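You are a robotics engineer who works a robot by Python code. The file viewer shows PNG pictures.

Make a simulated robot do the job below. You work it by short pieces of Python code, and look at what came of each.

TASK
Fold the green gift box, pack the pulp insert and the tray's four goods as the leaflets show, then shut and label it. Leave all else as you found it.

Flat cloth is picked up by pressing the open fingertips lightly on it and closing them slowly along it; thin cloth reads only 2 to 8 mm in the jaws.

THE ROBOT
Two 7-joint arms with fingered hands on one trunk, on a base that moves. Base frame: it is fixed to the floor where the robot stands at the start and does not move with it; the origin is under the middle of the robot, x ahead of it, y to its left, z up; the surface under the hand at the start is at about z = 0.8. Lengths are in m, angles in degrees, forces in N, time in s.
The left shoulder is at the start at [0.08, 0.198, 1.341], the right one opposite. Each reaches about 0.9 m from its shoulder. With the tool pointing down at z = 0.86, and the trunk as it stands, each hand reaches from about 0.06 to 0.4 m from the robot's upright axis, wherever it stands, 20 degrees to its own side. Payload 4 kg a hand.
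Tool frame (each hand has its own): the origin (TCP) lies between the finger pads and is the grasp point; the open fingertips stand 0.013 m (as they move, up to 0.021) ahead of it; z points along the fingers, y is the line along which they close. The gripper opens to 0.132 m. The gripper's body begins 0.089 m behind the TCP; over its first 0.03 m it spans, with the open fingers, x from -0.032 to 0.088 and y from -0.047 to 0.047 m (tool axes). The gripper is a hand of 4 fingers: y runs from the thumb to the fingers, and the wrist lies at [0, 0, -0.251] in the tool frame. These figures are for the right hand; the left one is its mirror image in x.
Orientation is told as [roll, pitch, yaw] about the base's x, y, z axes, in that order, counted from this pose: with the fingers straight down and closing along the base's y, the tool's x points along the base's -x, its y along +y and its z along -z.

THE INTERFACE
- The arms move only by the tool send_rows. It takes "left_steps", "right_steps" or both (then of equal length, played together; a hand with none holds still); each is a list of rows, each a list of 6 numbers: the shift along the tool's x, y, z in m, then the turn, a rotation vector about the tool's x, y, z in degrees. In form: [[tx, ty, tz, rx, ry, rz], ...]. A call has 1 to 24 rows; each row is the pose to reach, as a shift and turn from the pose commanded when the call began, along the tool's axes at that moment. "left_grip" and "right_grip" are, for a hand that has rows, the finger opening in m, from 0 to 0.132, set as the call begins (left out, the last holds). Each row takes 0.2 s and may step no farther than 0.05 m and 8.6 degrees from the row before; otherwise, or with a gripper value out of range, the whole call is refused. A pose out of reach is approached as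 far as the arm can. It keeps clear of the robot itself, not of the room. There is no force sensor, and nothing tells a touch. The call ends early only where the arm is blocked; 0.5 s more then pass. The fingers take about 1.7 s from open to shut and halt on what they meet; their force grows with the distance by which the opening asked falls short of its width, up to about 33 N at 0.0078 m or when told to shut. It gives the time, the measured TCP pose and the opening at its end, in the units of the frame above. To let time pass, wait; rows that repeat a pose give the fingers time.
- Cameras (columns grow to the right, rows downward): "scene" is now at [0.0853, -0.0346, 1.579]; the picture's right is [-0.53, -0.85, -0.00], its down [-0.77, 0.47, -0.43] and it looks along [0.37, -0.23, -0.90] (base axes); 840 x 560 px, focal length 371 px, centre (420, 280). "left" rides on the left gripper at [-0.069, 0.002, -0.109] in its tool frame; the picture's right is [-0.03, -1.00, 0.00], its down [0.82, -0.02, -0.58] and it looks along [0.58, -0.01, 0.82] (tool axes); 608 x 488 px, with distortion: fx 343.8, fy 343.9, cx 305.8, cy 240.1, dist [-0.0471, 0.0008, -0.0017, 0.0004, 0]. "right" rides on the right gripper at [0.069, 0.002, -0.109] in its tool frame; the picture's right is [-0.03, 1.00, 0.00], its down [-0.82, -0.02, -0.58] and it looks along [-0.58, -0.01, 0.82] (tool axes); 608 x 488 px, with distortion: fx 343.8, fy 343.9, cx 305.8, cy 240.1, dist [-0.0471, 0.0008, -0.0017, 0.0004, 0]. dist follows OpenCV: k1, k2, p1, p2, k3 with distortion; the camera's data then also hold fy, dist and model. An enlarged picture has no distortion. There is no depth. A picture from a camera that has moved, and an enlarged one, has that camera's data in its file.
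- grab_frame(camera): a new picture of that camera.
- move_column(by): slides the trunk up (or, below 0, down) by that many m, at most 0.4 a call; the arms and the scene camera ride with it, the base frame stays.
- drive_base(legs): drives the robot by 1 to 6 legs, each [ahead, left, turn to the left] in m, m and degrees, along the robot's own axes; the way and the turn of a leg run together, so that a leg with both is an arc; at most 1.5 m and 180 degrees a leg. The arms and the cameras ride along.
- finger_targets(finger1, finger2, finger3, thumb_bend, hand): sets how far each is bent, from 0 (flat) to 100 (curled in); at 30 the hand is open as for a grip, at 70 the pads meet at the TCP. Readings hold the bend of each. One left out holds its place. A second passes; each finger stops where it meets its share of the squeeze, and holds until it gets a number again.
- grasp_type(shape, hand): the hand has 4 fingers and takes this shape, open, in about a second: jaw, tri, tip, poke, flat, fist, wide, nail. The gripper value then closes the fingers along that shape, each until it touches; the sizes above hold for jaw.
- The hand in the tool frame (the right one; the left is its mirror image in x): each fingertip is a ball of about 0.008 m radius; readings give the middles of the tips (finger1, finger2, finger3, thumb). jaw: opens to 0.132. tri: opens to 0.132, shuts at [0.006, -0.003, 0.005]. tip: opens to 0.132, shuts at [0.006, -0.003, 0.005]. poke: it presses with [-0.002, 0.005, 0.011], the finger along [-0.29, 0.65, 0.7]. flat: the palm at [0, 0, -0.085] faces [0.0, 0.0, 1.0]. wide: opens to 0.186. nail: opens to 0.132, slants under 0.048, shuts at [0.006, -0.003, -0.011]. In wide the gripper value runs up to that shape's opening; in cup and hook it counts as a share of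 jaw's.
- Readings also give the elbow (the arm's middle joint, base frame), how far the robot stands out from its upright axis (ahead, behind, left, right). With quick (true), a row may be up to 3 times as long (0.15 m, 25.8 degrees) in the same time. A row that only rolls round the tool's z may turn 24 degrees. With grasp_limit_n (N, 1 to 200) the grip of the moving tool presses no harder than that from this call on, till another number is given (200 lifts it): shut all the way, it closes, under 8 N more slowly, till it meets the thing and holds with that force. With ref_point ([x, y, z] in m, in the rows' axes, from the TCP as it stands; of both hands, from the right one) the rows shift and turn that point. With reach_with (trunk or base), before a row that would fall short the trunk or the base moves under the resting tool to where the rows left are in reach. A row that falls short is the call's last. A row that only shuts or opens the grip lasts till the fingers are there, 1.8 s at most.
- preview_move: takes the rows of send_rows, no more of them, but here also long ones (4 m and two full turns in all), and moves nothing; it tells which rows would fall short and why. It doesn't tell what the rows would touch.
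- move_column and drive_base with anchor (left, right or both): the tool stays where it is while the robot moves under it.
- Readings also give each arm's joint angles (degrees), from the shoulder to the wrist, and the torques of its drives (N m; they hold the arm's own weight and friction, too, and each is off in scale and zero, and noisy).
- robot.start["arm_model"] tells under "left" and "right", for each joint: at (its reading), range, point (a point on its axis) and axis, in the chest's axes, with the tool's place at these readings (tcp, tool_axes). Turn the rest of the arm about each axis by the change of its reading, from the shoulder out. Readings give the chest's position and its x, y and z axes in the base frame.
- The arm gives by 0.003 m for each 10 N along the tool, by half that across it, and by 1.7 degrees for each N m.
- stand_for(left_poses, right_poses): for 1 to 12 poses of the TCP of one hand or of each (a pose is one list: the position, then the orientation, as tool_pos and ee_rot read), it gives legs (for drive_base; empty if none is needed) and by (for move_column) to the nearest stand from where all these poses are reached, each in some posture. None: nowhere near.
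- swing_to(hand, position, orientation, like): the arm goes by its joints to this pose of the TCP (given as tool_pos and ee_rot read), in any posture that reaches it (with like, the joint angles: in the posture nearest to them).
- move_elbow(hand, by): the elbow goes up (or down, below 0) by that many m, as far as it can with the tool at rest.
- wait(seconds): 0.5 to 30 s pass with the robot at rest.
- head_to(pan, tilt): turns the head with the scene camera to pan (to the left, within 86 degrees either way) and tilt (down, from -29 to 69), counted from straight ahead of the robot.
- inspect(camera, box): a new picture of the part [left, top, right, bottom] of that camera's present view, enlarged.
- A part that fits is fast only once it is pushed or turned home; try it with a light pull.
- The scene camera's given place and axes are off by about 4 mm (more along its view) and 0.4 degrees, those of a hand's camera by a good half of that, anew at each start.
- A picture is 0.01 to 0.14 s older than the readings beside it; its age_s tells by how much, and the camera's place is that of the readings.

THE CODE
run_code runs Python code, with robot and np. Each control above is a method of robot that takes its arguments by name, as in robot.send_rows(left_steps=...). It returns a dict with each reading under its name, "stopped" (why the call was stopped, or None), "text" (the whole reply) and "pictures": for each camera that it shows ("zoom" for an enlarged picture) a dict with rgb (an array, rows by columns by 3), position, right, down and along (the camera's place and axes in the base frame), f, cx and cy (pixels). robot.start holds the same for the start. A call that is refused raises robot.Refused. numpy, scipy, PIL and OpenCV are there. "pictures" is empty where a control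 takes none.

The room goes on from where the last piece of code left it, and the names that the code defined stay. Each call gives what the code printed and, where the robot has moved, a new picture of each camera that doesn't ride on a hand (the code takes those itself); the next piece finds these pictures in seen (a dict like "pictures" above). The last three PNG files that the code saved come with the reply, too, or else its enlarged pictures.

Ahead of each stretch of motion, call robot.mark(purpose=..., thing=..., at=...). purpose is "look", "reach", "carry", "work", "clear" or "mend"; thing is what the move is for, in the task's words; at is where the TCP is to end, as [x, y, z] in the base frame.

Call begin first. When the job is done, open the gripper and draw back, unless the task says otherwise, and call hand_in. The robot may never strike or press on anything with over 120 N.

Request:
begin()

```text
The code runs in /workdir/runs/start0.
clock: 0.0
left_tool_pos: [0.4537, -0.0717, 0.9772]
left_ee_rot: [0.0, 0.1, 0.0]
left_grip_width: 0.132
left_shape: jaw
left_bend: [30.0, 30.0, 30.0, 30.0]
left_fingertips: [[-0.0186, 0.0735, 0.0048], [0.0176, 0.0732, 0.0053], [0.0186, -0.074, 0.005], [-0.0181, -0.0736, 0.0051]]
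left_joint angles: [-35.7, 3.1, 56.3, 58.6, 106.3, 163.3, -127.9]
left_joint torques: [0.2, 19.04, 12.3, 6.8, -0.33, -0.1, 0.1]
left_elbow: [0.2203, 0.0971, 1.1193]
right_tool_pos: [0.3116, -0.4476, 0.9618]
right_ee_rot: [-0.1, 0.1, 0.0]
right_grip_width: 0.1319
right_shape: jaw
right_bend: [30.0, 30.0, 30.0, 30.0]
right_fingertips: [[0.0182, 0.0742, 0.0047], [-0.0178, 0.0747, 0.0049], [-0.0178, -0.0741, 0.0053], [0.0181, -0.0741, 0.0044]]
right_joint angles: [47.3, -32.5, 76.5, 74.1, 105.9, 163.8, -31.4]
right_joint torques: [0.11, 6.57, 12.51, 4.91, 0.03, -0.04, -0.07]
right_elbow: [0.1135, -0.2348, 1.103]
trunk travel left (down, up): [-0.75, 0.09]
robot x, y, heading: [0.0007, 0.0002, 0.2]
stands out: [0.549, 0.275, 0.291, 0.53]
chest position: [0.0022, -0.001, 1.3408]
chest axes: [[1.0, 0.0, -0.0016], [0.0, 1.0, 0.0012], [0.0016, -0.0012, 1.0]]
head pan, tilt: [-31.7, 64.2]
at 0 s; pictures: scene
```

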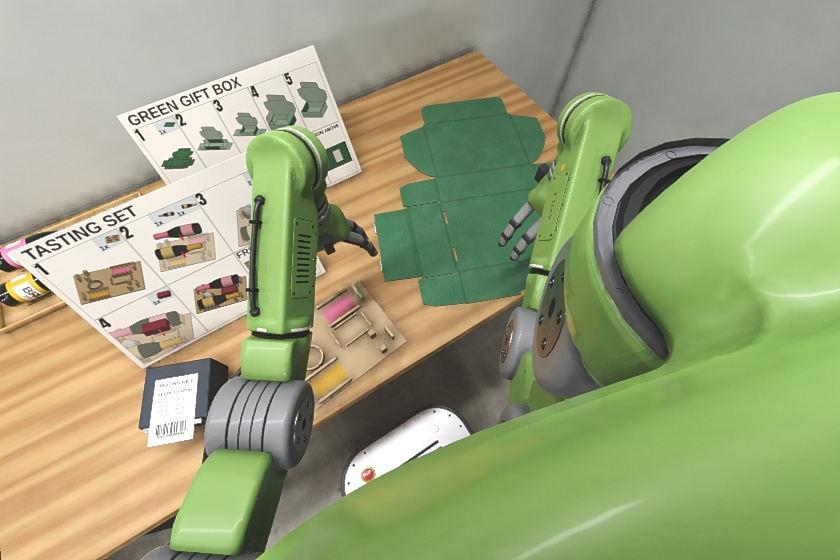

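```python
from PIL import Image
import json
print(robot.start.keys())
print(robot.start['arm_model'])
def sv(p,name): Image.fromarray(p['rgb']).save(name)
r=robot.inspect(camera='scene',box=[110,35,370,210]); sv(r['pictures']['zoom'],'z1.png'); print(r['text']); print(r['pictures']['zoom']['rgb'].shape)
r=robot.grab_frame(camera='left'); sv(r['pictures']['left'],'l.png')
r=robot.grab_frame(camera='right'); sv(r['pictures']['right'],'r.png')
```

```text
dict_keys(['stopped', 'text', 'clock', 'left_tool_pos', 'left_ee_rot', 'left_grip_width', 'left_shape', 'left_bend', 'left_fingertips', 'left_joint angles', 'left_joint torques', 'left_elbow', 'right_tool_pos', 'right_ee_rot', 'right_grip_width', 'right_shape', 'right_bend', 'right_fingertips', 'right_joint angles', 'right_joint torques', 'right_elbow', 'trunk travel left (down, up)', 'robot x, y, heading', 'stands out', 'chest position', 'chest axes', 'head pan, tilt', 'pictures', 'arm_model'])
{'left': {'at': [-35.72, 3.08, 56.28, 58.6, 106.34, 163.31, -127.92], 'range': [[-107.0, 107.0], [-66.0, 124.0], [-26.0, 95.0], [2.0, 147.0], [-164.0, 164.0], [-164.0, 164.0], [-172.0, 172.0]], 'point': [[0.0777, 0.1993, 0.1001], [0.0779, 0.1992, 0.0], [0.0855, 0.1937, -0.1677], [0.2178, 0.0985, -0.2219], [0.3015, 0.0383, -0.2078], [0.4501, -0.0685, -0.1102], [0.4503, -0.0687, -0.1802]], 'axis': [[-0.0016, 0.0012, 1.0], [-0.5839, -0.8118, 0.0001], [-0.5839, -0.8118, 0.0001], [-0.5839, -0.8118, 0.0001], [-0.7164, 0.5152, -0.4705], [-0.5334, 0.6838, 0.4979], [-0.0023, 0.0016, 1.0]], 'slides': [False, False, False, False, False, False, False], 'tcp': [0.4507, -0.069, -0.3615], 'tool_axes': [[-1.0, -0.0001, -0.0023], [-0.0001, 1.0, -0.0016], [0.0023, -0.0016, -1.0]]}, 'right': {'at': [47.28, -32.52, 76.55, 74.07, 105.88, 163.84, -31.41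], 'range': [[-107.0, 107.0], [-66.0, 124.0], [-26.0, 95.0], [2.0, 147.0], [-164.0, 164.0], [-164.0, 164.0], [-172.0, 172.0]], 'point': [[0.0777, -0.1958, 0.1006], [0.0779, -0.1959, 0.0005], [0.0169, -0.1297, -0.1413], [0.1138, -0.2346, -0.2367], [0.1837, -0.3104, -0.2223], [0.3077, -0.4447, -0.1242], [0.3079, -0.4448, -0.1942]], 'axis': [[0.0016, -0.0012, -1.0], [-0.7347, -0.6784, -0.0003], [-0.7347, -0.6784, -0.0003], [-0.7347, -0.6784, -0.0003], [0.5977, -0.6476, 0.4727], [0.7403, -0.4522, -0.4975], [0.0027, -0.0016, -1.0]], 'slides': [False, False, False, False, False, False, False], 'tcp': [0.3084, -0.4451, -0.3756], 'tool_axes': [[-1.0, 0.0002, -0.0027], [0.0002, 1.0, -0.0016], [0.0027, -0.0016, -1.0]]}}
3.20 times; it has an f, cx and cy of its own
(560, 840, 3)
at 0 s; pictures: z1.png, l.png, r.png
```

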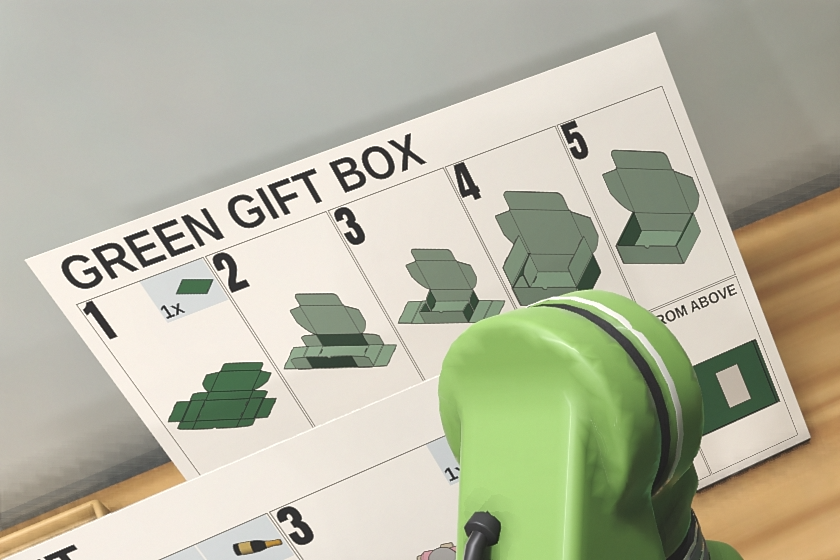

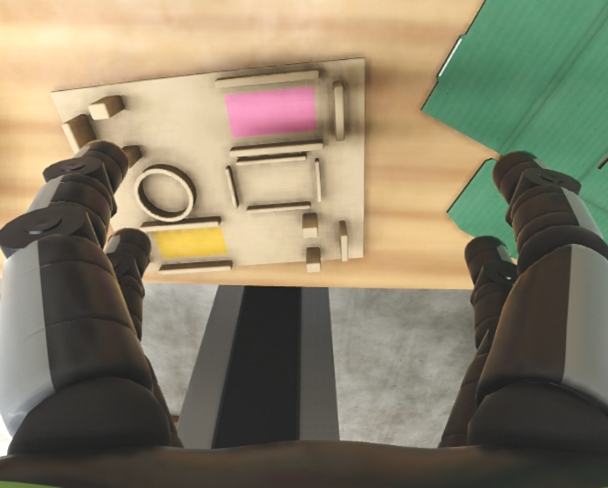

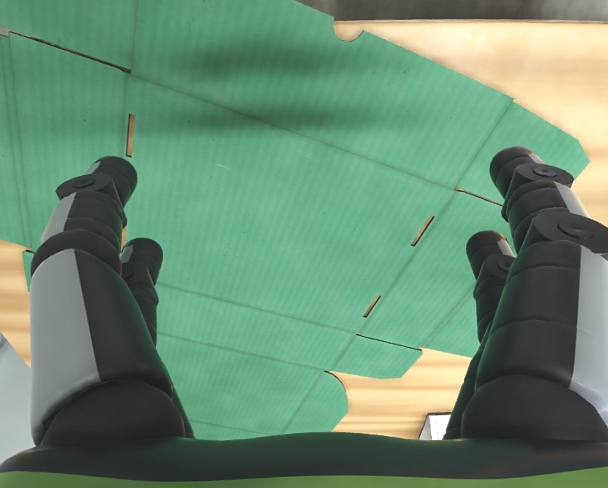

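```python
r=robot.inspect(camera='scene',box=[10,150,330,375]); sv(r['pictures']['zoom'],'z1.png')
r=robot.inspect(camera='scene',box=[350,80,590,320]); sv(r['pictures']['zoom'],'z2.png')
r=robot.inspect(camera='scene',box=[120,260,420,460]); sv(r['pictures']['zoom'],'z3.png')
for k,v in robot.start['pictures']['scene'].items():
    if k!='rgb': print(k,v)
```

```text
position [ 0.0853 -0.0346  1.579 ]
right [-5.255e-01 -8.508e-01 -2.000e-04]
down [-0.7669  0.4738 -0.4328]
along [ 0.3683 -0.2273 -0.9015]
f 371.0
cx 420.0
cy 280.0
age_s 0.018
at 0 s; pictures: z1.png, z2.png, z3.png
```

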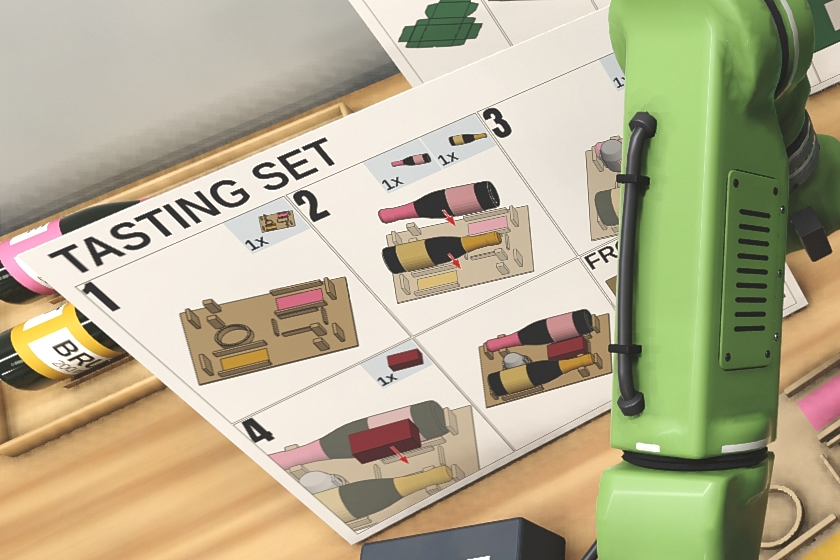

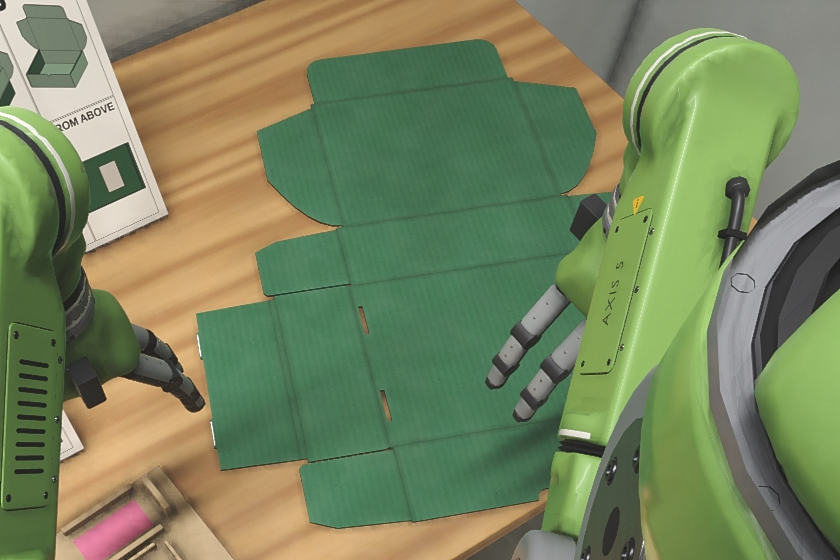

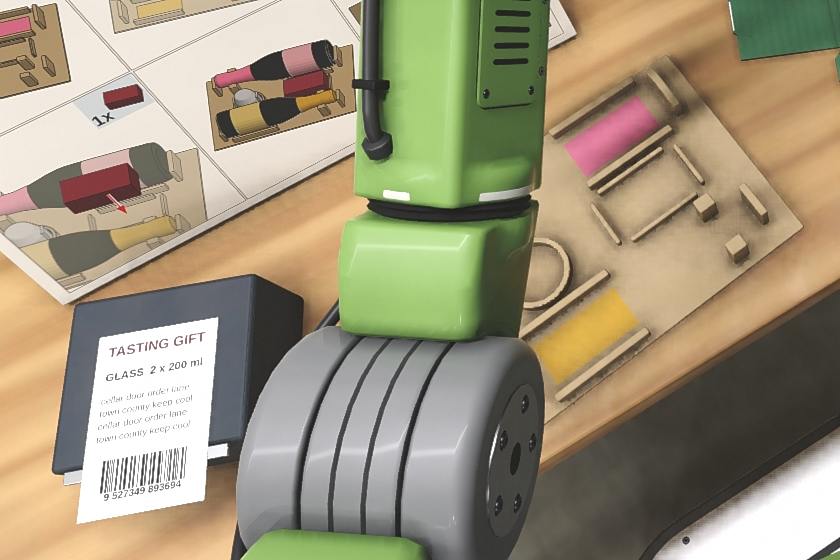

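```python
S0=robot.start['pictures']['scene']
robot.mark(purpose='look',thing='tray and leaflets',at=robot.start['left_tool_pos'])
r=robot.head_to(pan=15,tilt=48)
print(r['text'])
```

```text
clock: 1.5
left_tool_pos: [0.4537, -0.0716, 0.9781]
left_ee_rot: [0.1, 0.1, 0.0]
left_grip_width: 0.132
left_shape: jaw
left_bend: [30.0, 30.0, 30.0, 30.0]
left_fingertips: [[-0.0186, 0.0735, 0.0048], [0.0176, 0.0732, 0.0053], [0.0186, -0.074, 0.005], [-0.0181, -0.0736, 0.0051]]
left_joint angles: [-35.8, 3.2, 56.3, 58.3, 106.3, 163.4, -127.9]
left_joint torques: [0.41, 18.99, 12.45, 6.9, -0.28, -0.09, 0.1]
left_elbow: [0.2175, 0.0979, 1.1191]
right_tool_pos: [0.3116, -0.4474, 0.962]
right_ee_rot: [0.0, 0.2, 0.0]
right_grip_width: 0.1319
right_shape: jaw
right_bend: [30.0, 30.0, 30.0, 30.0]
right_fingertips: [[0.0182, 0.0742, 0.0047], [-0.0178, 0.0747, 0.0049], [-0.0178, -0.0741, 0.0053], [0.0181, -0.0741, 0.0044]]
right_joint angles: [47.3, -32.6, 76.8, 73.9, 105.8, 163.9, -31.5]
right_joint torques: [-0.36, 6.58, 12.29, 4.82, 0.0, 0.03, -0.13]
right_elbow: [0.1154, -0.2358, 1.1027]
trunk travel left (down, up): [-0.75, 0.09]
robot x, y, heading: [0.0007, 0.0002, 0.2]
stands out: [0.549, 0.275, 0.291, 0.53]
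chest position: [0.0022, -0.001, 1.3408]
chest axes: [[1.0, 0.0, -0.0016], [0.0, 1.0, 0.0012], [0.0016, -0.0012, 1.0]]
head pan, tilt: [15.1, 48.1]
at 2 s; pictures: scene
```

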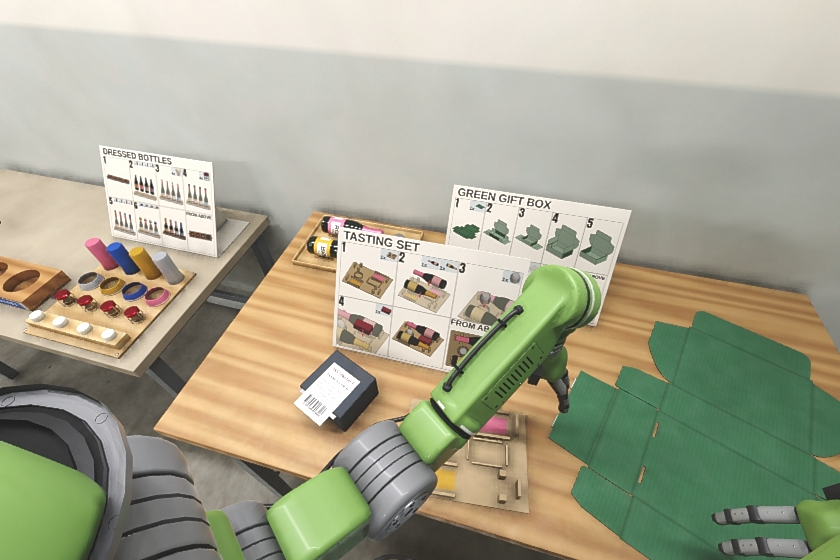

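```python
S1=seen['scene']
print({k:v for k,v in S1.items() if k!='rgb'})
r=robot.inspect(camera='scene',box=[440,175,640,310]); sv(r['pictures']['zoom'],'z1.png')
r=robot.inspect(camera='scene',box=[325,220,545,380]); sv(r['pictures']['zoom'],'z2.png')
r=robot.inspect(camera='scene',box=[285,195,435,295]); sv(r['pictures']['zoom'],'z3.png')
```

```text
{'position': array([0.1093, 0.0188, 1.5992]), 'right': array([ 0.2603, -0.9655, -0.0016]), 'down': array([-0.7192, -0.1928, -0.6676]), 'along': array([ 0.6442,  0.1749, -0.7446]), 'f': 371.0, 'cx': 420.0, 'cy': 280.0, 'age_s': 0.019}
at 2 s; pictures: z1.png, z2.png, z3.png
```

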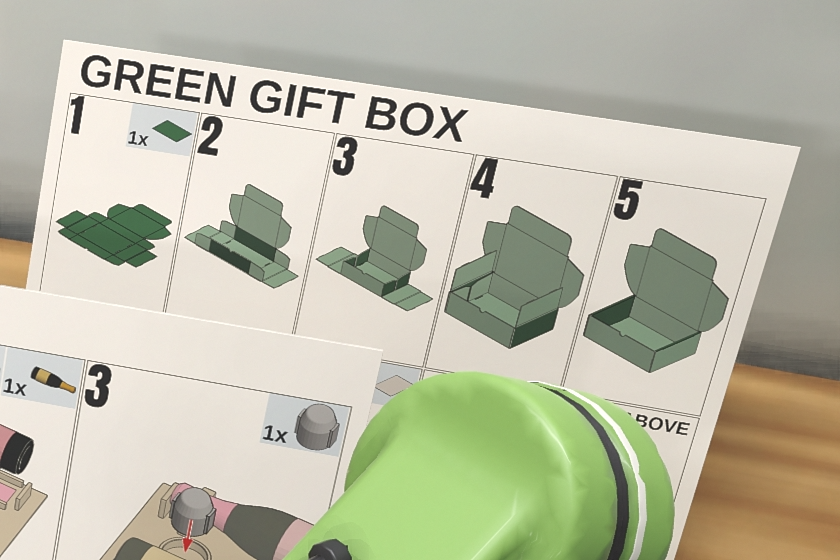

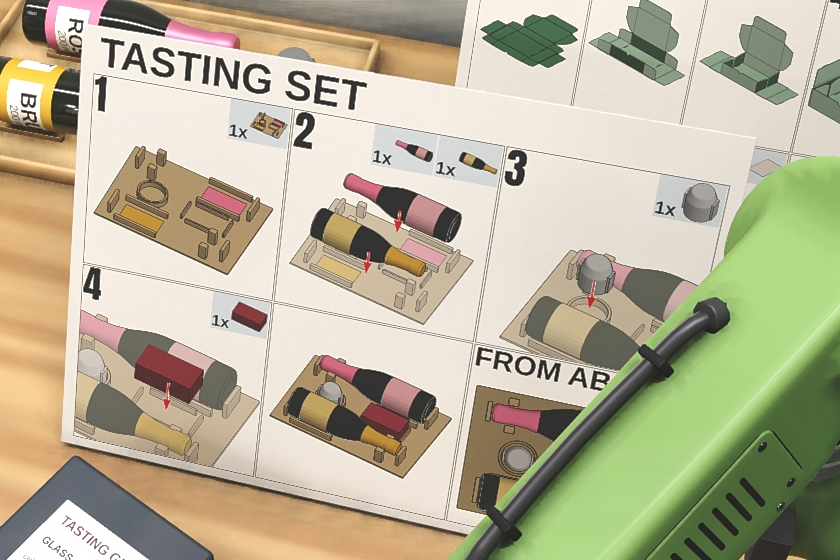

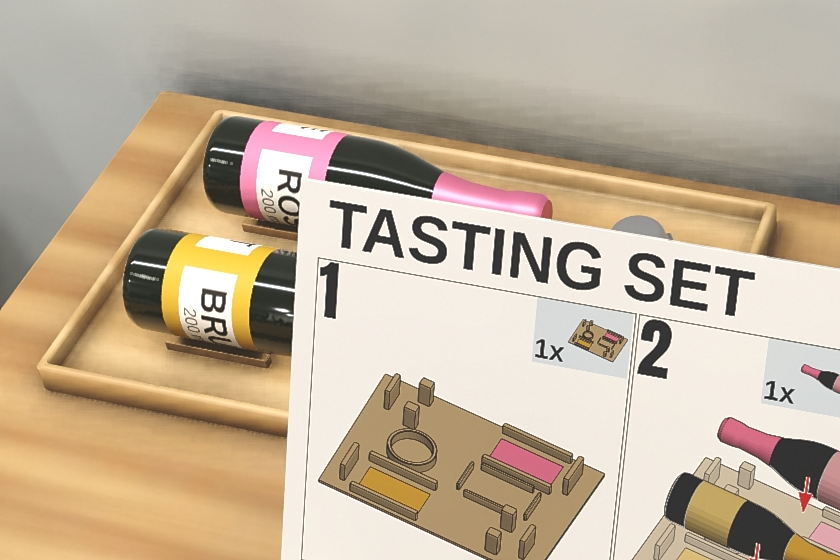

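```python
import cv2
from scipy.spatial.transform import Rotation as Rot
np.set_printoptions(precision=4,suppress=True,linewidth=160)
def camR(p):
    M=np.array([p['right'],p['down'],p['along']],float).T
    u,s,vt=np.linalg.svd(M); return u@vt
def KK(p):
    return np.array([[p['f'],0,p['cx']],[0,p.get('fy',p['f']),p['cy']],[0,0,1.]])
def DD(p):
    d=p.get('dist',None)
    return np.array(d,float) if d is not None else np.zeros(5)
def ray(p,u,v):
    x=cv2.undistortPoints(np.array([[[u,v]]],float),KK(p),DD(p))[0,0]
    d=camR(p)@np.array([x[0],x[1],1.]); return np.array(p['position'],float),d/np.linalg.norm(d)
def hit(p,u,v,z=0.8):
    o,d=ray(p,u,v); return o+d*(z-o[2])/d[2]
def proj(p,P):
    P=np.atleast_2d(np.array(P,float)); c=(P-np.array(p['position']))@camR(p)
    x=c[:,0]/c[:,2]; y=c[:,1]/c[:,2]; k=DD(p); r2=x*x+y*y
    rad=1+k[0]*r2+k[1]*r2**2+k[4]*r2**3
    xd=x*rad+2*k[2]*x*y+k[3]*(r2+2*x*x); yd=y*rad+k[2]*(r2+2*y*y)+2*k[3]*x*y
    K=KK(p); uv=np.stack([K[0,0]*xd+K[0,2],K[1,1]*yd+K[1,2]],1)
    uv[(c[:,2]<=0.001)|(r2>6)]=-1e4
    return uv
def tri(*obs):
    A=np.zeros((3,3));b=np.zeros(3);rs=[]
    for p,u,v in obs:
        o,d=ray(p,u,v);M=np.eye(3)-np.outer(d,d);A+=M;b+=M@o;rs.append((o,M))
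    X=np.linalg.solve(A,b); return X,[round(float(np.linalg.norm(M@(X-o))),4) for o,M in rs]
def top(p,x0,x1,y0,y1,z=0.8,res=0.001,grid=0.05,name=None):
    xs=np.arange(x1,x0,-res); ys=np.arange(y1,y0,-res)
    X,Y=np.meshgrid(xs,ys,indexing='ij')
    uv=proj(p,np.stack([X.ravel(),Y.ravel(),np.full(X.size,z)],1)).reshape(*X.shape,2).astype(np.float32)
    im=cv2.remap(p['rgb'],uv[...,0],uv[...,1],cv2.INTER_CUBIC)
    if grid:
        ov=im.copy()
        for x in np.arange(np.ceil(x0/grid)*grid,x1,grid):
            r=int(round((x1-x)/res)); cv2.line(ov,(0,r),(im.shape[1],r),(0,0,255),1); cv2.putText(im,'%.2f'%x,(2,r-2),0,0.4,(255,0,0),1)
        for y in np.arange(np.ceil(y0/grid)*grid,y1,grid):
            c=int(round((y1-y)/res)); cv2.line(ov,(c,0),(c,im.shape[0]),(0,0,255),1); cv2.putText(im,'%.2f'%y,(c+2,12),0,0.4,(255,0,0),1)
        im=cv2.addWeighted(im,0.75,ov,0.25,0)
    if name: Image.fromarray(im).save(name)
    return im
L0=robot.grab_frame(camera='left')['pictures']['left']; R0=robot.grab_frame(camera='right')['pictures']['right']
print({k:v for k,v in R0.items() if k!='rgb'})
top(S0,0.05,1.0,-1.0,0.3,res=0.0012,grid=0.1,name='t0.png')
top(S1,0.05,1.0,-0.8,0.7,res=0.0013,grid=0.1,name='t1.png')
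top(R0,0.1,0.6,-0.8,-0.2,res=0.0007,name='t2.png');
```

```text
{'position': array([ 0.2415, -0.445 ,  1.0725]), 'right': array([0.0254, 0.9997, 0.0026]), 'down': array([ 0.8167, -0.0223,  0.5767]), 'along': array([ 0.5766, -0.0125, -0.817 ]), 'f': 343.8, 'cx': 305.8, 'cy': 240.1, 'fy': 343.9, 'dist': array([-0.0471,  0.0008, -0.0017,  0.0004,  0.    ]), 'model': 'radial', 'age_s': 0.02}
at 2 s; pictures: t0.png, t1.png, t2.png
```

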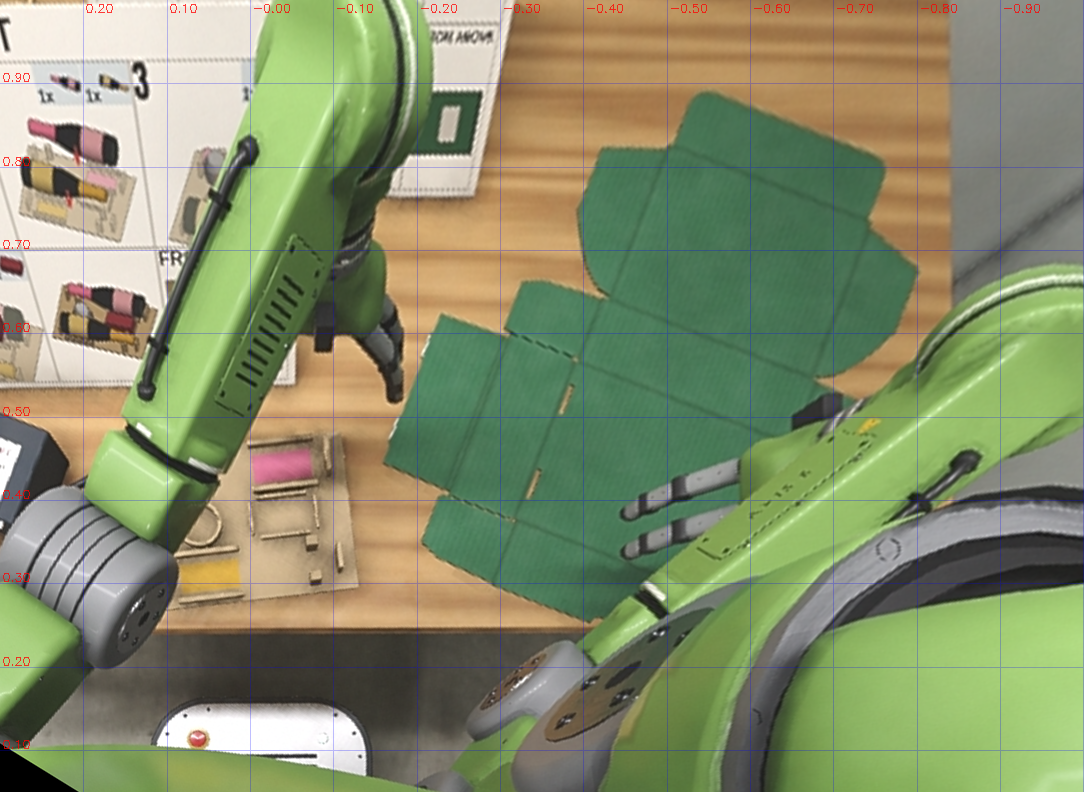

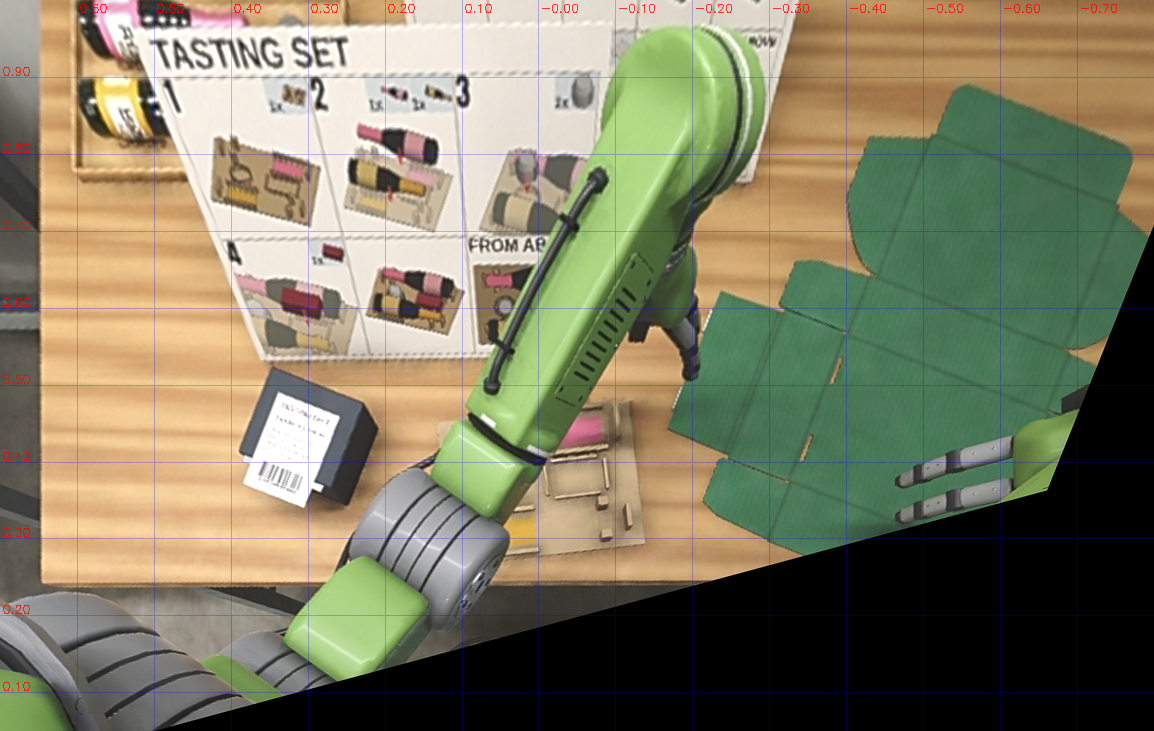

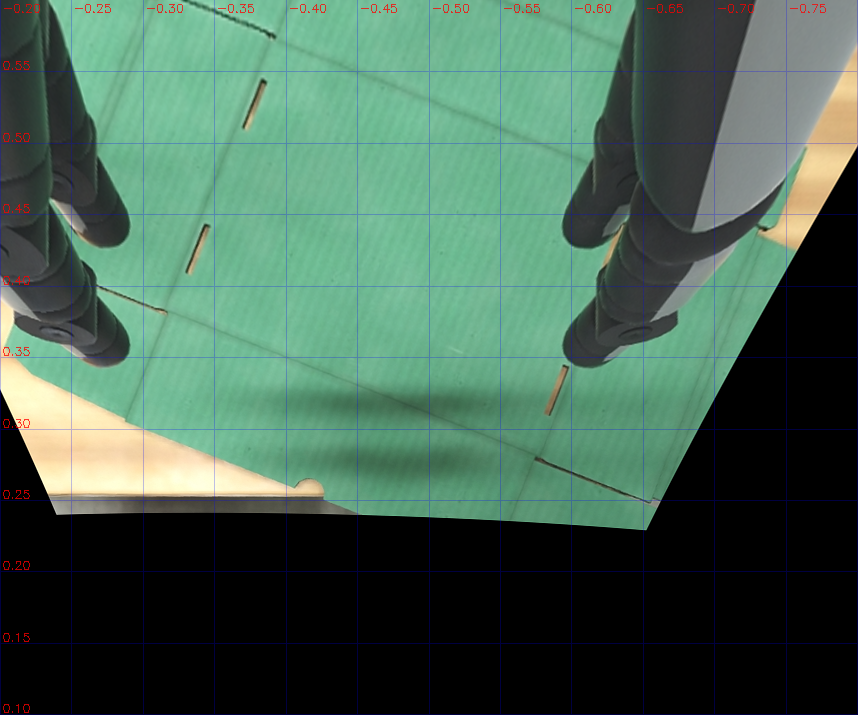

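```python
def zoom(cam,box,name=None):
    p=robot.inspect(camera=cam,box=[int(b) for b in box])['pictures']['zoom']
    if name: sv(p,name)
    return p
zoom('scene',[450,200,555,270],'z1.png')
zoom('left',[380,0,608,280],'z2.png')
zoom('scene',[540,350,720,500],'z3.png');
```

```text
at 2 s; pictures: z1.png, z2.png, z3.png
```

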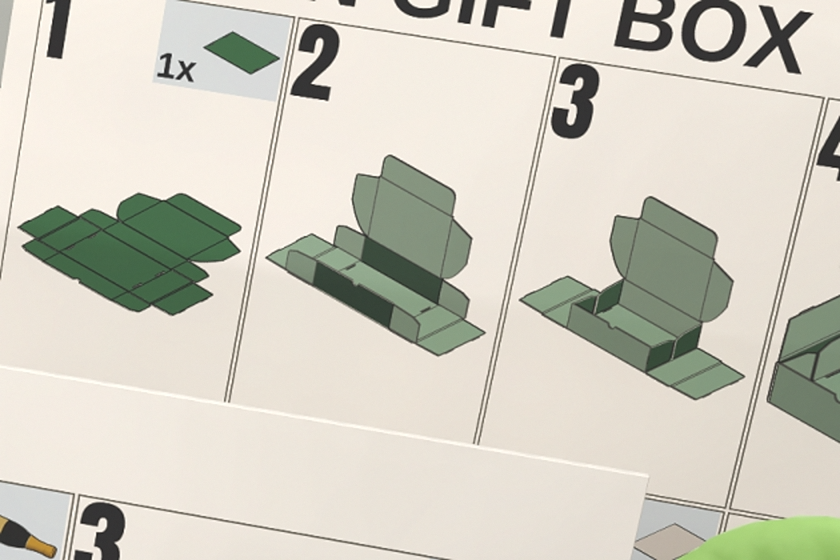

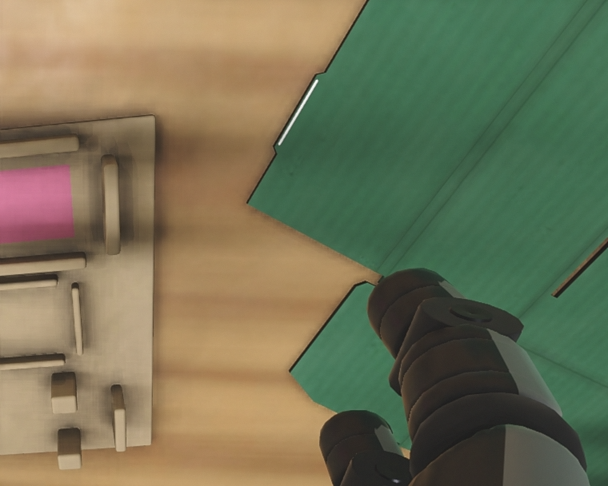

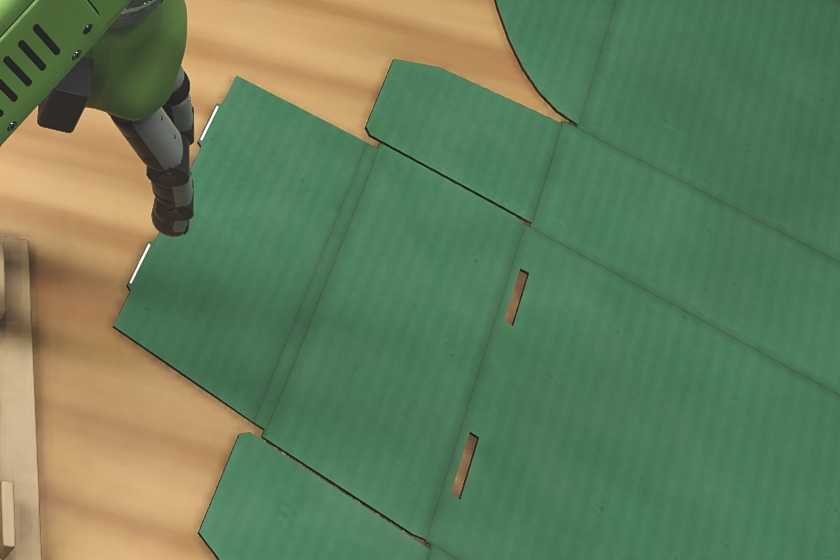

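```python
ZL=zoom('left',[380,0,608,280]); ZS=zoom('scene',[540,350,720,500])
print('inner corner',tri((ZL,247,203),(ZS,113,327)))
print('ear corner',tri((ZL,289,371),(ZS,198,533)))
print('tab a',tri((ZL,279,145),(ZS,131,285)))
print('tab b',tri((ZL,318,80),(ZS,149,244)))
print('slot end',tri((ZL,555,295),(ZS,457,497)))
ZR=zoom('right',[0,0,304,244],'z1.png')
ZR2=zoom('right',[304,0,608,244],'z2.png')
ZR3=zoom('right',[280,200,584,444],'z3.png')
```

```text
inner corner (array([ 0.4468, -0.1695,  0.7885]), [0.0004, 0.0004])
ear corner (array([ 0.3507, -0.2152,  0.792 ]), [0.0003, 0.0003])
tab a (array([ 0.4741, -0.1789,  0.7881]), [0.0003, 0.0003])
tab b (array([ 0.5014, -0.1889,  0.789 ]), [0.0003, 0.0003])
slot end (array([ 0.4035, -0.3468,  0.7935]), [0.001, 0.001])
at 2 s; pictures: z1.png, z2.png, z3.png
```

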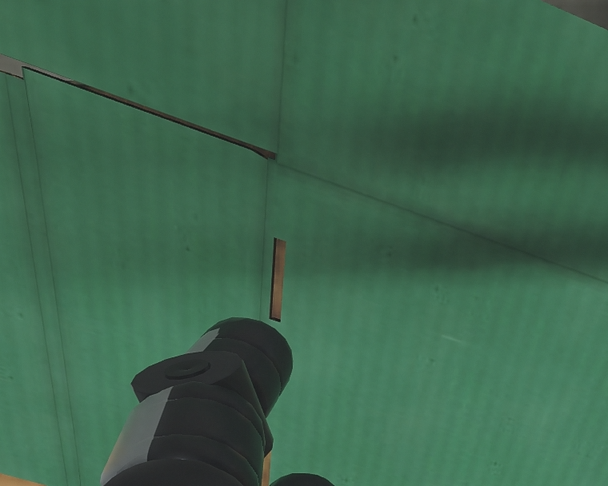

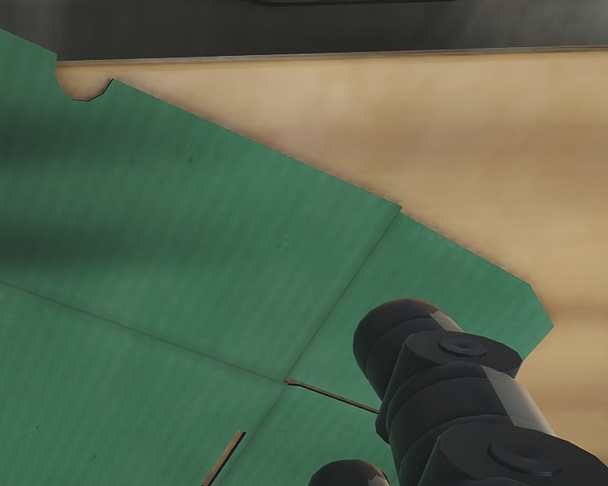

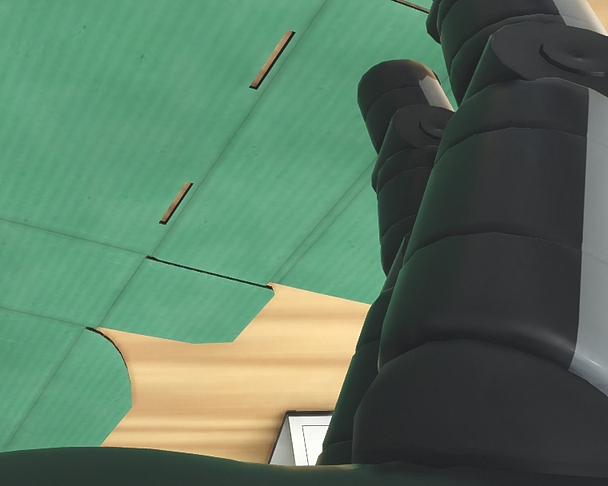

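```python
print('FL',tri((ZR2,287,381),(ZS,429,545)))
print('slot1 a',tri((ZR2,241,432),(ZS,457,497)))
print('slot1 a',tri((ZR3,290,32),(ZS,457,497)))
print('slot1 b',tri((ZR3,253,87),(ZS,474,434)))
print('slot2 a',tri((ZR3,189,183),(ZS,510,324)))
print('slot2 b',tri((ZR3,163,223),(ZS,524,271)))
print('BL',tri((ZR3,147,257),(ZS,530,222)))
print('lid BL',tri((ZR3,87,328),(ZS,576,124)))
print('slot L-R',tri((ZR3,290,32),(ZL,555,295)))
print('ear L-R',tri((ZR2,553,325),(ZL,289,371)))
print('ear R-S',tri((ZR2,553,325),(ZS,198,533)))
for n,(p,u,v) in dict(FL=(ZR2,287,381),FR=(ZR,270,157),BL=(ZR3,147,257),lidBL=(ZR3,87,328),frontTopL=(ZR2,401,206),notchL=(ZR2,113,79),edge1=(ZR2,200,57),edge2=(ZR2,600,47)).items():
    print(n,hit(p,u,v,0.80),hit(p,u,v,0.795))
```

```text
FL (array([ 0.3717, -0.3216,  0.8137]), [0.0029, 0.0029])
slot1 a (array([ 0.3976, -0.3374,  0.8146]), [0.0024, 0.0024])
slot1 a (array([ 0.3978, -0.3375,  0.8147]), [0.0026, 0.0026])
slot1 b (array([ 0.4308, -0.3495,  0.8141]), [0.0013, 0.0013])
slot2 a (array([ 0.4948, -0.3751,  0.8154]), [0.0007, 0.0007])
slot2 b (array([ 0.528 , -0.3869,  0.8146]), [0.0, 0.0])
BL (array([ 0.5593, -0.3945,  0.8138]), [0.0006, 0.0006])
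lid BL (array([ 0.6322, -0.4307,  0.8133]), [0.0011, 0.0011])
slot L-R (array([ 0.4076, -0.3348,  0.806 ]), [0.0016, 0.0016])
ear L-R (array([ 0.3566, -0.2081,  0.8045]), [0.0015, 0.0015])
ear R-S (array([ 0.3496, -0.2113,  0.8087]), [0.0037, 0.0037])
FL [ 0.3819 -0.3151  0.8   ] [ 0.3845 -0.3127  0.795 ]
FR [ 0.2797 -0.5762  0.8   ] [ 0.2804 -0.5786  0.795 ]
BL [ 0.5755 -0.3915  0.8   ] [ 0.5816 -0.3905  0.795 ]
lidBL [ 0.6505 -0.4292  0.8   ] [ 0.658 -0.429  0.795]
frontTopL [ 0.3052 -0.2872  0.8   ] [ 0.3064 -0.2843  0.795 ]
notchL [ 0.2589 -0.4054  0.8   ] [ 0.2593 -0.4047  0.795 ]
edge1 [ 0.2531 -0.3751  0.8   ] [ 0.2533 -0.3738  0.795 ]
edge2 [ 0.2537 -0.2344  0.8   ] [ 0.2539 -0.2305  0.795 ]
at 2 s; pictures: none, as the robot has not moved
```

```python
zoom('right',[40,130,200,300],'z1.png')
zoom('scene',[700,490,840,560],'z2.png')
zoom('scene',[520,340,610,425],'z3.png');
```

```text
at 2 s; pictures: z1.png, z2.png, z3.png
```

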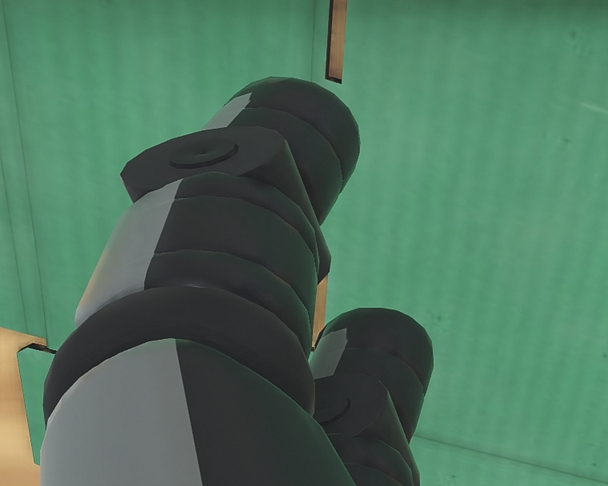

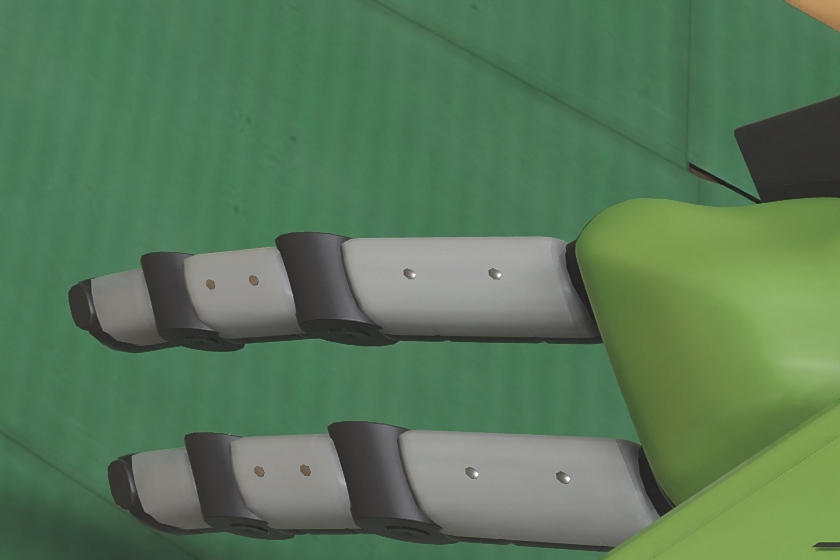

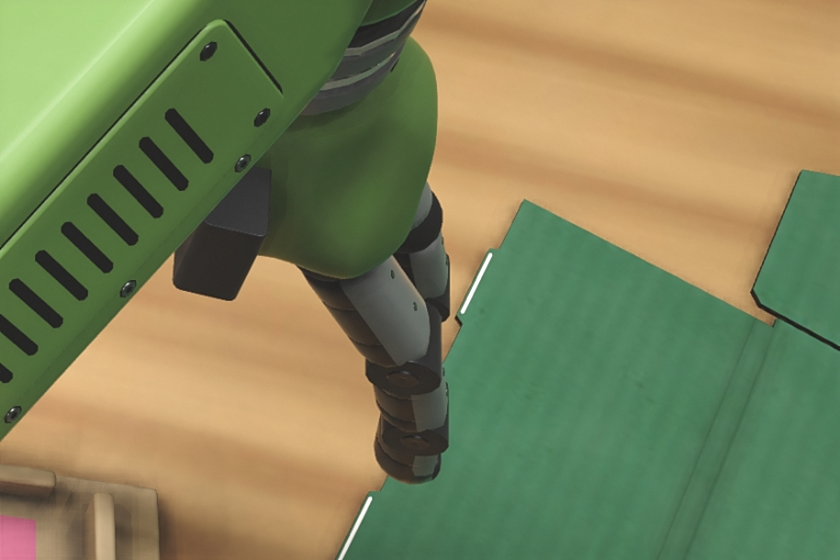

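```python
robot.mark(purpose='look',thing='room to the right of the green gift box',at=robot.start['right_tool_pos'])
r=robot.head_to(pan=-60,tilt=45)
```

```text
at 3 s; pictures: scene
```

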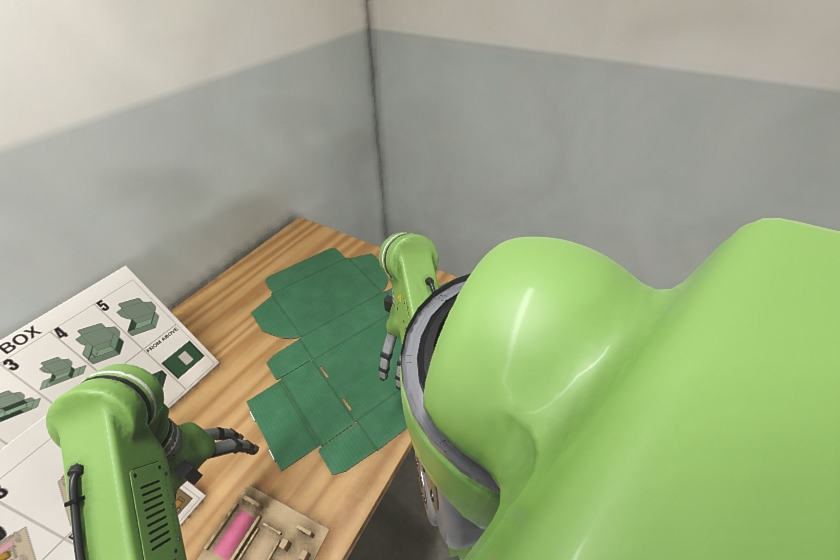

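```python
S2=seen['scene']
print('table far right corner',hit(S2,301,216))
for u,v in [(368,30),(385,230)]:
    o,d=ray(S2,u,v); print(o+d*(1.08-o[0])/d[0])
ZS2=zoom('scene',[235,235,445,485],'z1.png')
top(S2,0.15,1.1,-0.95,0.2,res=0.0011,grid=0.1,name='t1.png');
```

```text
table far right corner [ 1.021  -0.8375  0.8   ]
[ 1.08   -1.4228  1.2757]
[ 1.08   -1.4262  0.3234]
at 3 s; pictures: z1.png, t1.png
```

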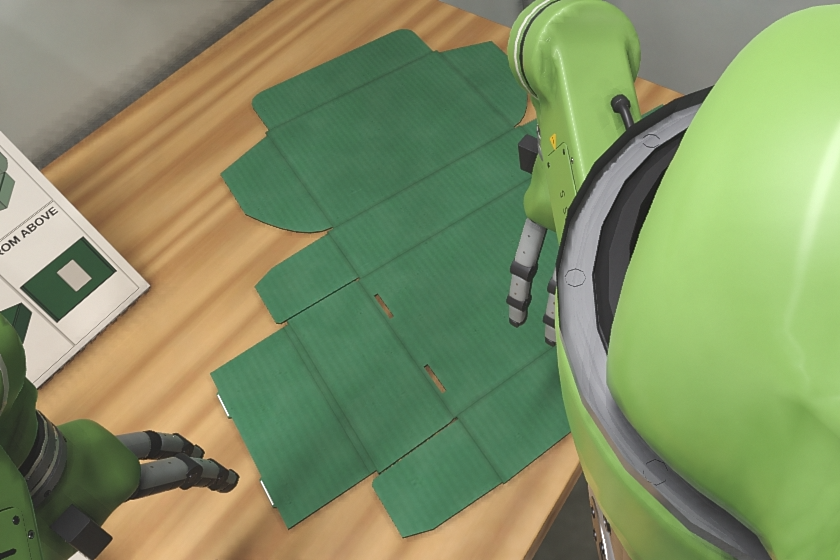

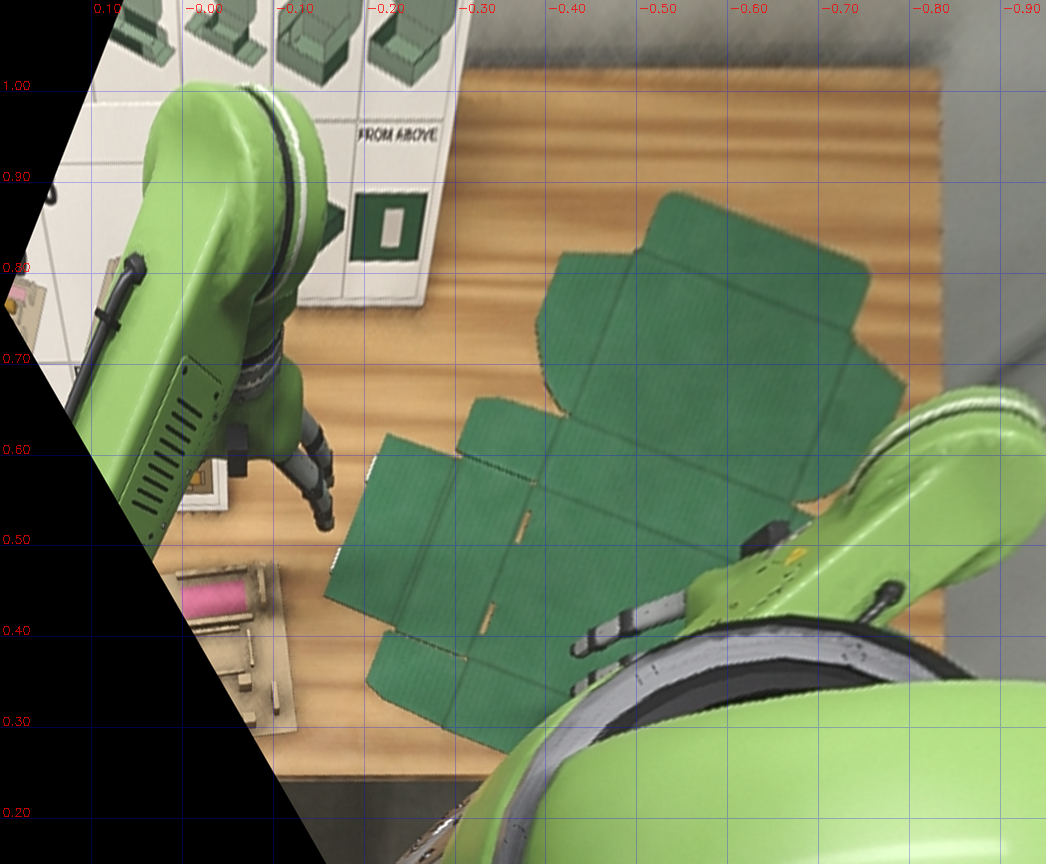

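```python
from scipy.spatial.transform import Slerp
from scipy.optimize import least_squares
RD=np.diag([-1.,1,-1])
def Rm(rpy): return Rot.from_euler('xyz',rpy,degrees=True).as_matrix()@RD
def rpy(R): return Rot.from_matrix(R@RD.T).as_euler('xyz',degrees=True)
def rot(ax,deg):
    ax={'x':[1,0,0],'y':[0,1,0],'z':[0,0,1]}.get(ax,ax) if isinstance(ax,str) else ax
    ax=np.array(ax,float); return Rot.from_rotvec(ax/np.linalg.norm(ax)*np.radians(deg)).as_matrix()
def frame(z,y):
    z=np.array(z,float);z/=np.linalg.norm(z);y=np.array(y,float);y=y-z*(y@z);y/=np.linalg.norm(y)
    return np.array([np.cross(y,z),y,z]).T
ST=dict(r); CMD={}
def upd(r):
    for k,v in r.items():
        if k not in('pictures',): ST[k]=v
    return r
def pose(h): return np.array(ST[h+'_tool_pos'],float),Rm(ST[h+'_ee_rot'])
def sync(*hs):
    for h in hs or ('left','right'): CMD[h]=pose(h)
sync()
def tips(h):
    p,R=pose(h); return p+np.array(ST[h+'_fingertips'])@R.T
def show():
    for h in('left','right'):
        print(h,np.array(ST[h+'_tool_pos']),ST[h+'_ee_rot'],'grip',ST[h+'_grip_width'],'err',pose(h)[0]-CMD[h][0],'q',ST[h+'_joint angles'])
    print('base',ST['robot x, y, heading'],'chest',ST['chest position'],'stopped',ST['stopped'],'t',ST['clock'])
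AM=robot.start['arm_model']
def fk(h,q):
    m=AM[h];R=np.eye(3);t=np.zeros(3);pts=[]
    for i in range(7):
        p=np.array(m['point'][i]);pts.append(R@p+t)
        Ri=rot(m['axis'][i],q[i]-m['at'][i]); t=t+R@(p-Ri@p); R=R@Ri
    return R@np.array(m['tcp'])+t,R@np.array(m['tool_axes']).T,np.array(pts)
def chest():
    return np.array(ST['chest position'],float),np.array(ST['chest axes'],float).T
for h in('left','right'):
    c,C=chest();p,R,pts=fk(h,ST[h+'_joint angles']);print(c+C@p,rpy(C@R),pose(h)[0]);print(pts)
def ik(h,P,R,q0=None,ch=None,w=0.0005):
    c,C=ch or chest(); Pl=C.T@(np.array(P)-c);Rl=C.T@R
    q0=np.array(ST[h+'_joint angles'] if q0 is None else q0,float);rg=np.array(AM[h]['range'],float)
    q0=np.clip(q0,rg[:,0]+1.01,rg[:,1]-1.01)
    def f(q):
        p,Rr,_=fk(h,q);return np.r_[p-Pl,0.25*Rot.from_matrix(Rr@Rl.T).as_rotvec(),w*np.radians(q-q0)]
    s=least_squares(f,q0,bounds=(rg[:,0]+1,rg[:,1]-1),x_scale=50,max_nfev=60)
    return s.x,np.linalg.norm(s.fun[:6])
def torows(h,poses,base=None):
    p0,R0_=base or CMD[h]
    return [[float(a) for a in np.r_[R0_.T@(np.array(p)-p0),np.degrees(Rot.from_matrix(R0_.T@R).as_rotvec())]] for p,R in poses]
pv=robot.preview_move(right_steps=[[0,0,0.05,0,0,0]]);print(pv['text'],pv.keys())
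```

```text
[ 0.452  -0.0694  0.9775] [0.0328 0.1139 0.0127] [ 0.4539 -0.0709  0.9762]
[[ 0.0777  0.1993  0.1001]
 [ 0.0779  0.1992 -0.    ]
 [ 0.0855  0.1937 -0.1677]
 [ 0.2178  0.0985 -0.2221]
 [ 0.3016  0.0384 -0.2083]
 [ 0.4504 -0.0686 -0.1112]
 [ 0.4505 -0.0687 -0.1812]]
[ 0.3099 -0.4458  0.9647] [-0.0265 -0.0383 -0.0091] [ 0.3116 -0.4474  0.9619]
[[ 0.0777 -0.1958  0.1006]
 [ 0.0779 -0.1959  0.0005]
 [ 0.0168 -0.1295 -0.1412]
 [ 0.1138 -0.2347 -0.2362]
 [ 0.1837 -0.3105 -0.2218]
 [ 0.3077 -0.4448 -0.1237]
 [ 0.3078 -0.4449 -0.1937]]
every row is in reach
right fingertips at the last pose, as now bent (base frame): [[0.292, -0.373, 0.909], [0.328, -0.373, 0.909], [0.328, -0.521, 0.909], [0.292, -0.521, 0.909]] dict_keys(['stopped', 'text', 'every row is in reach', 'right fingertips at the last pose, as now bent (base frame)', 'pictures'])
at 3 s; pictures: scene
```

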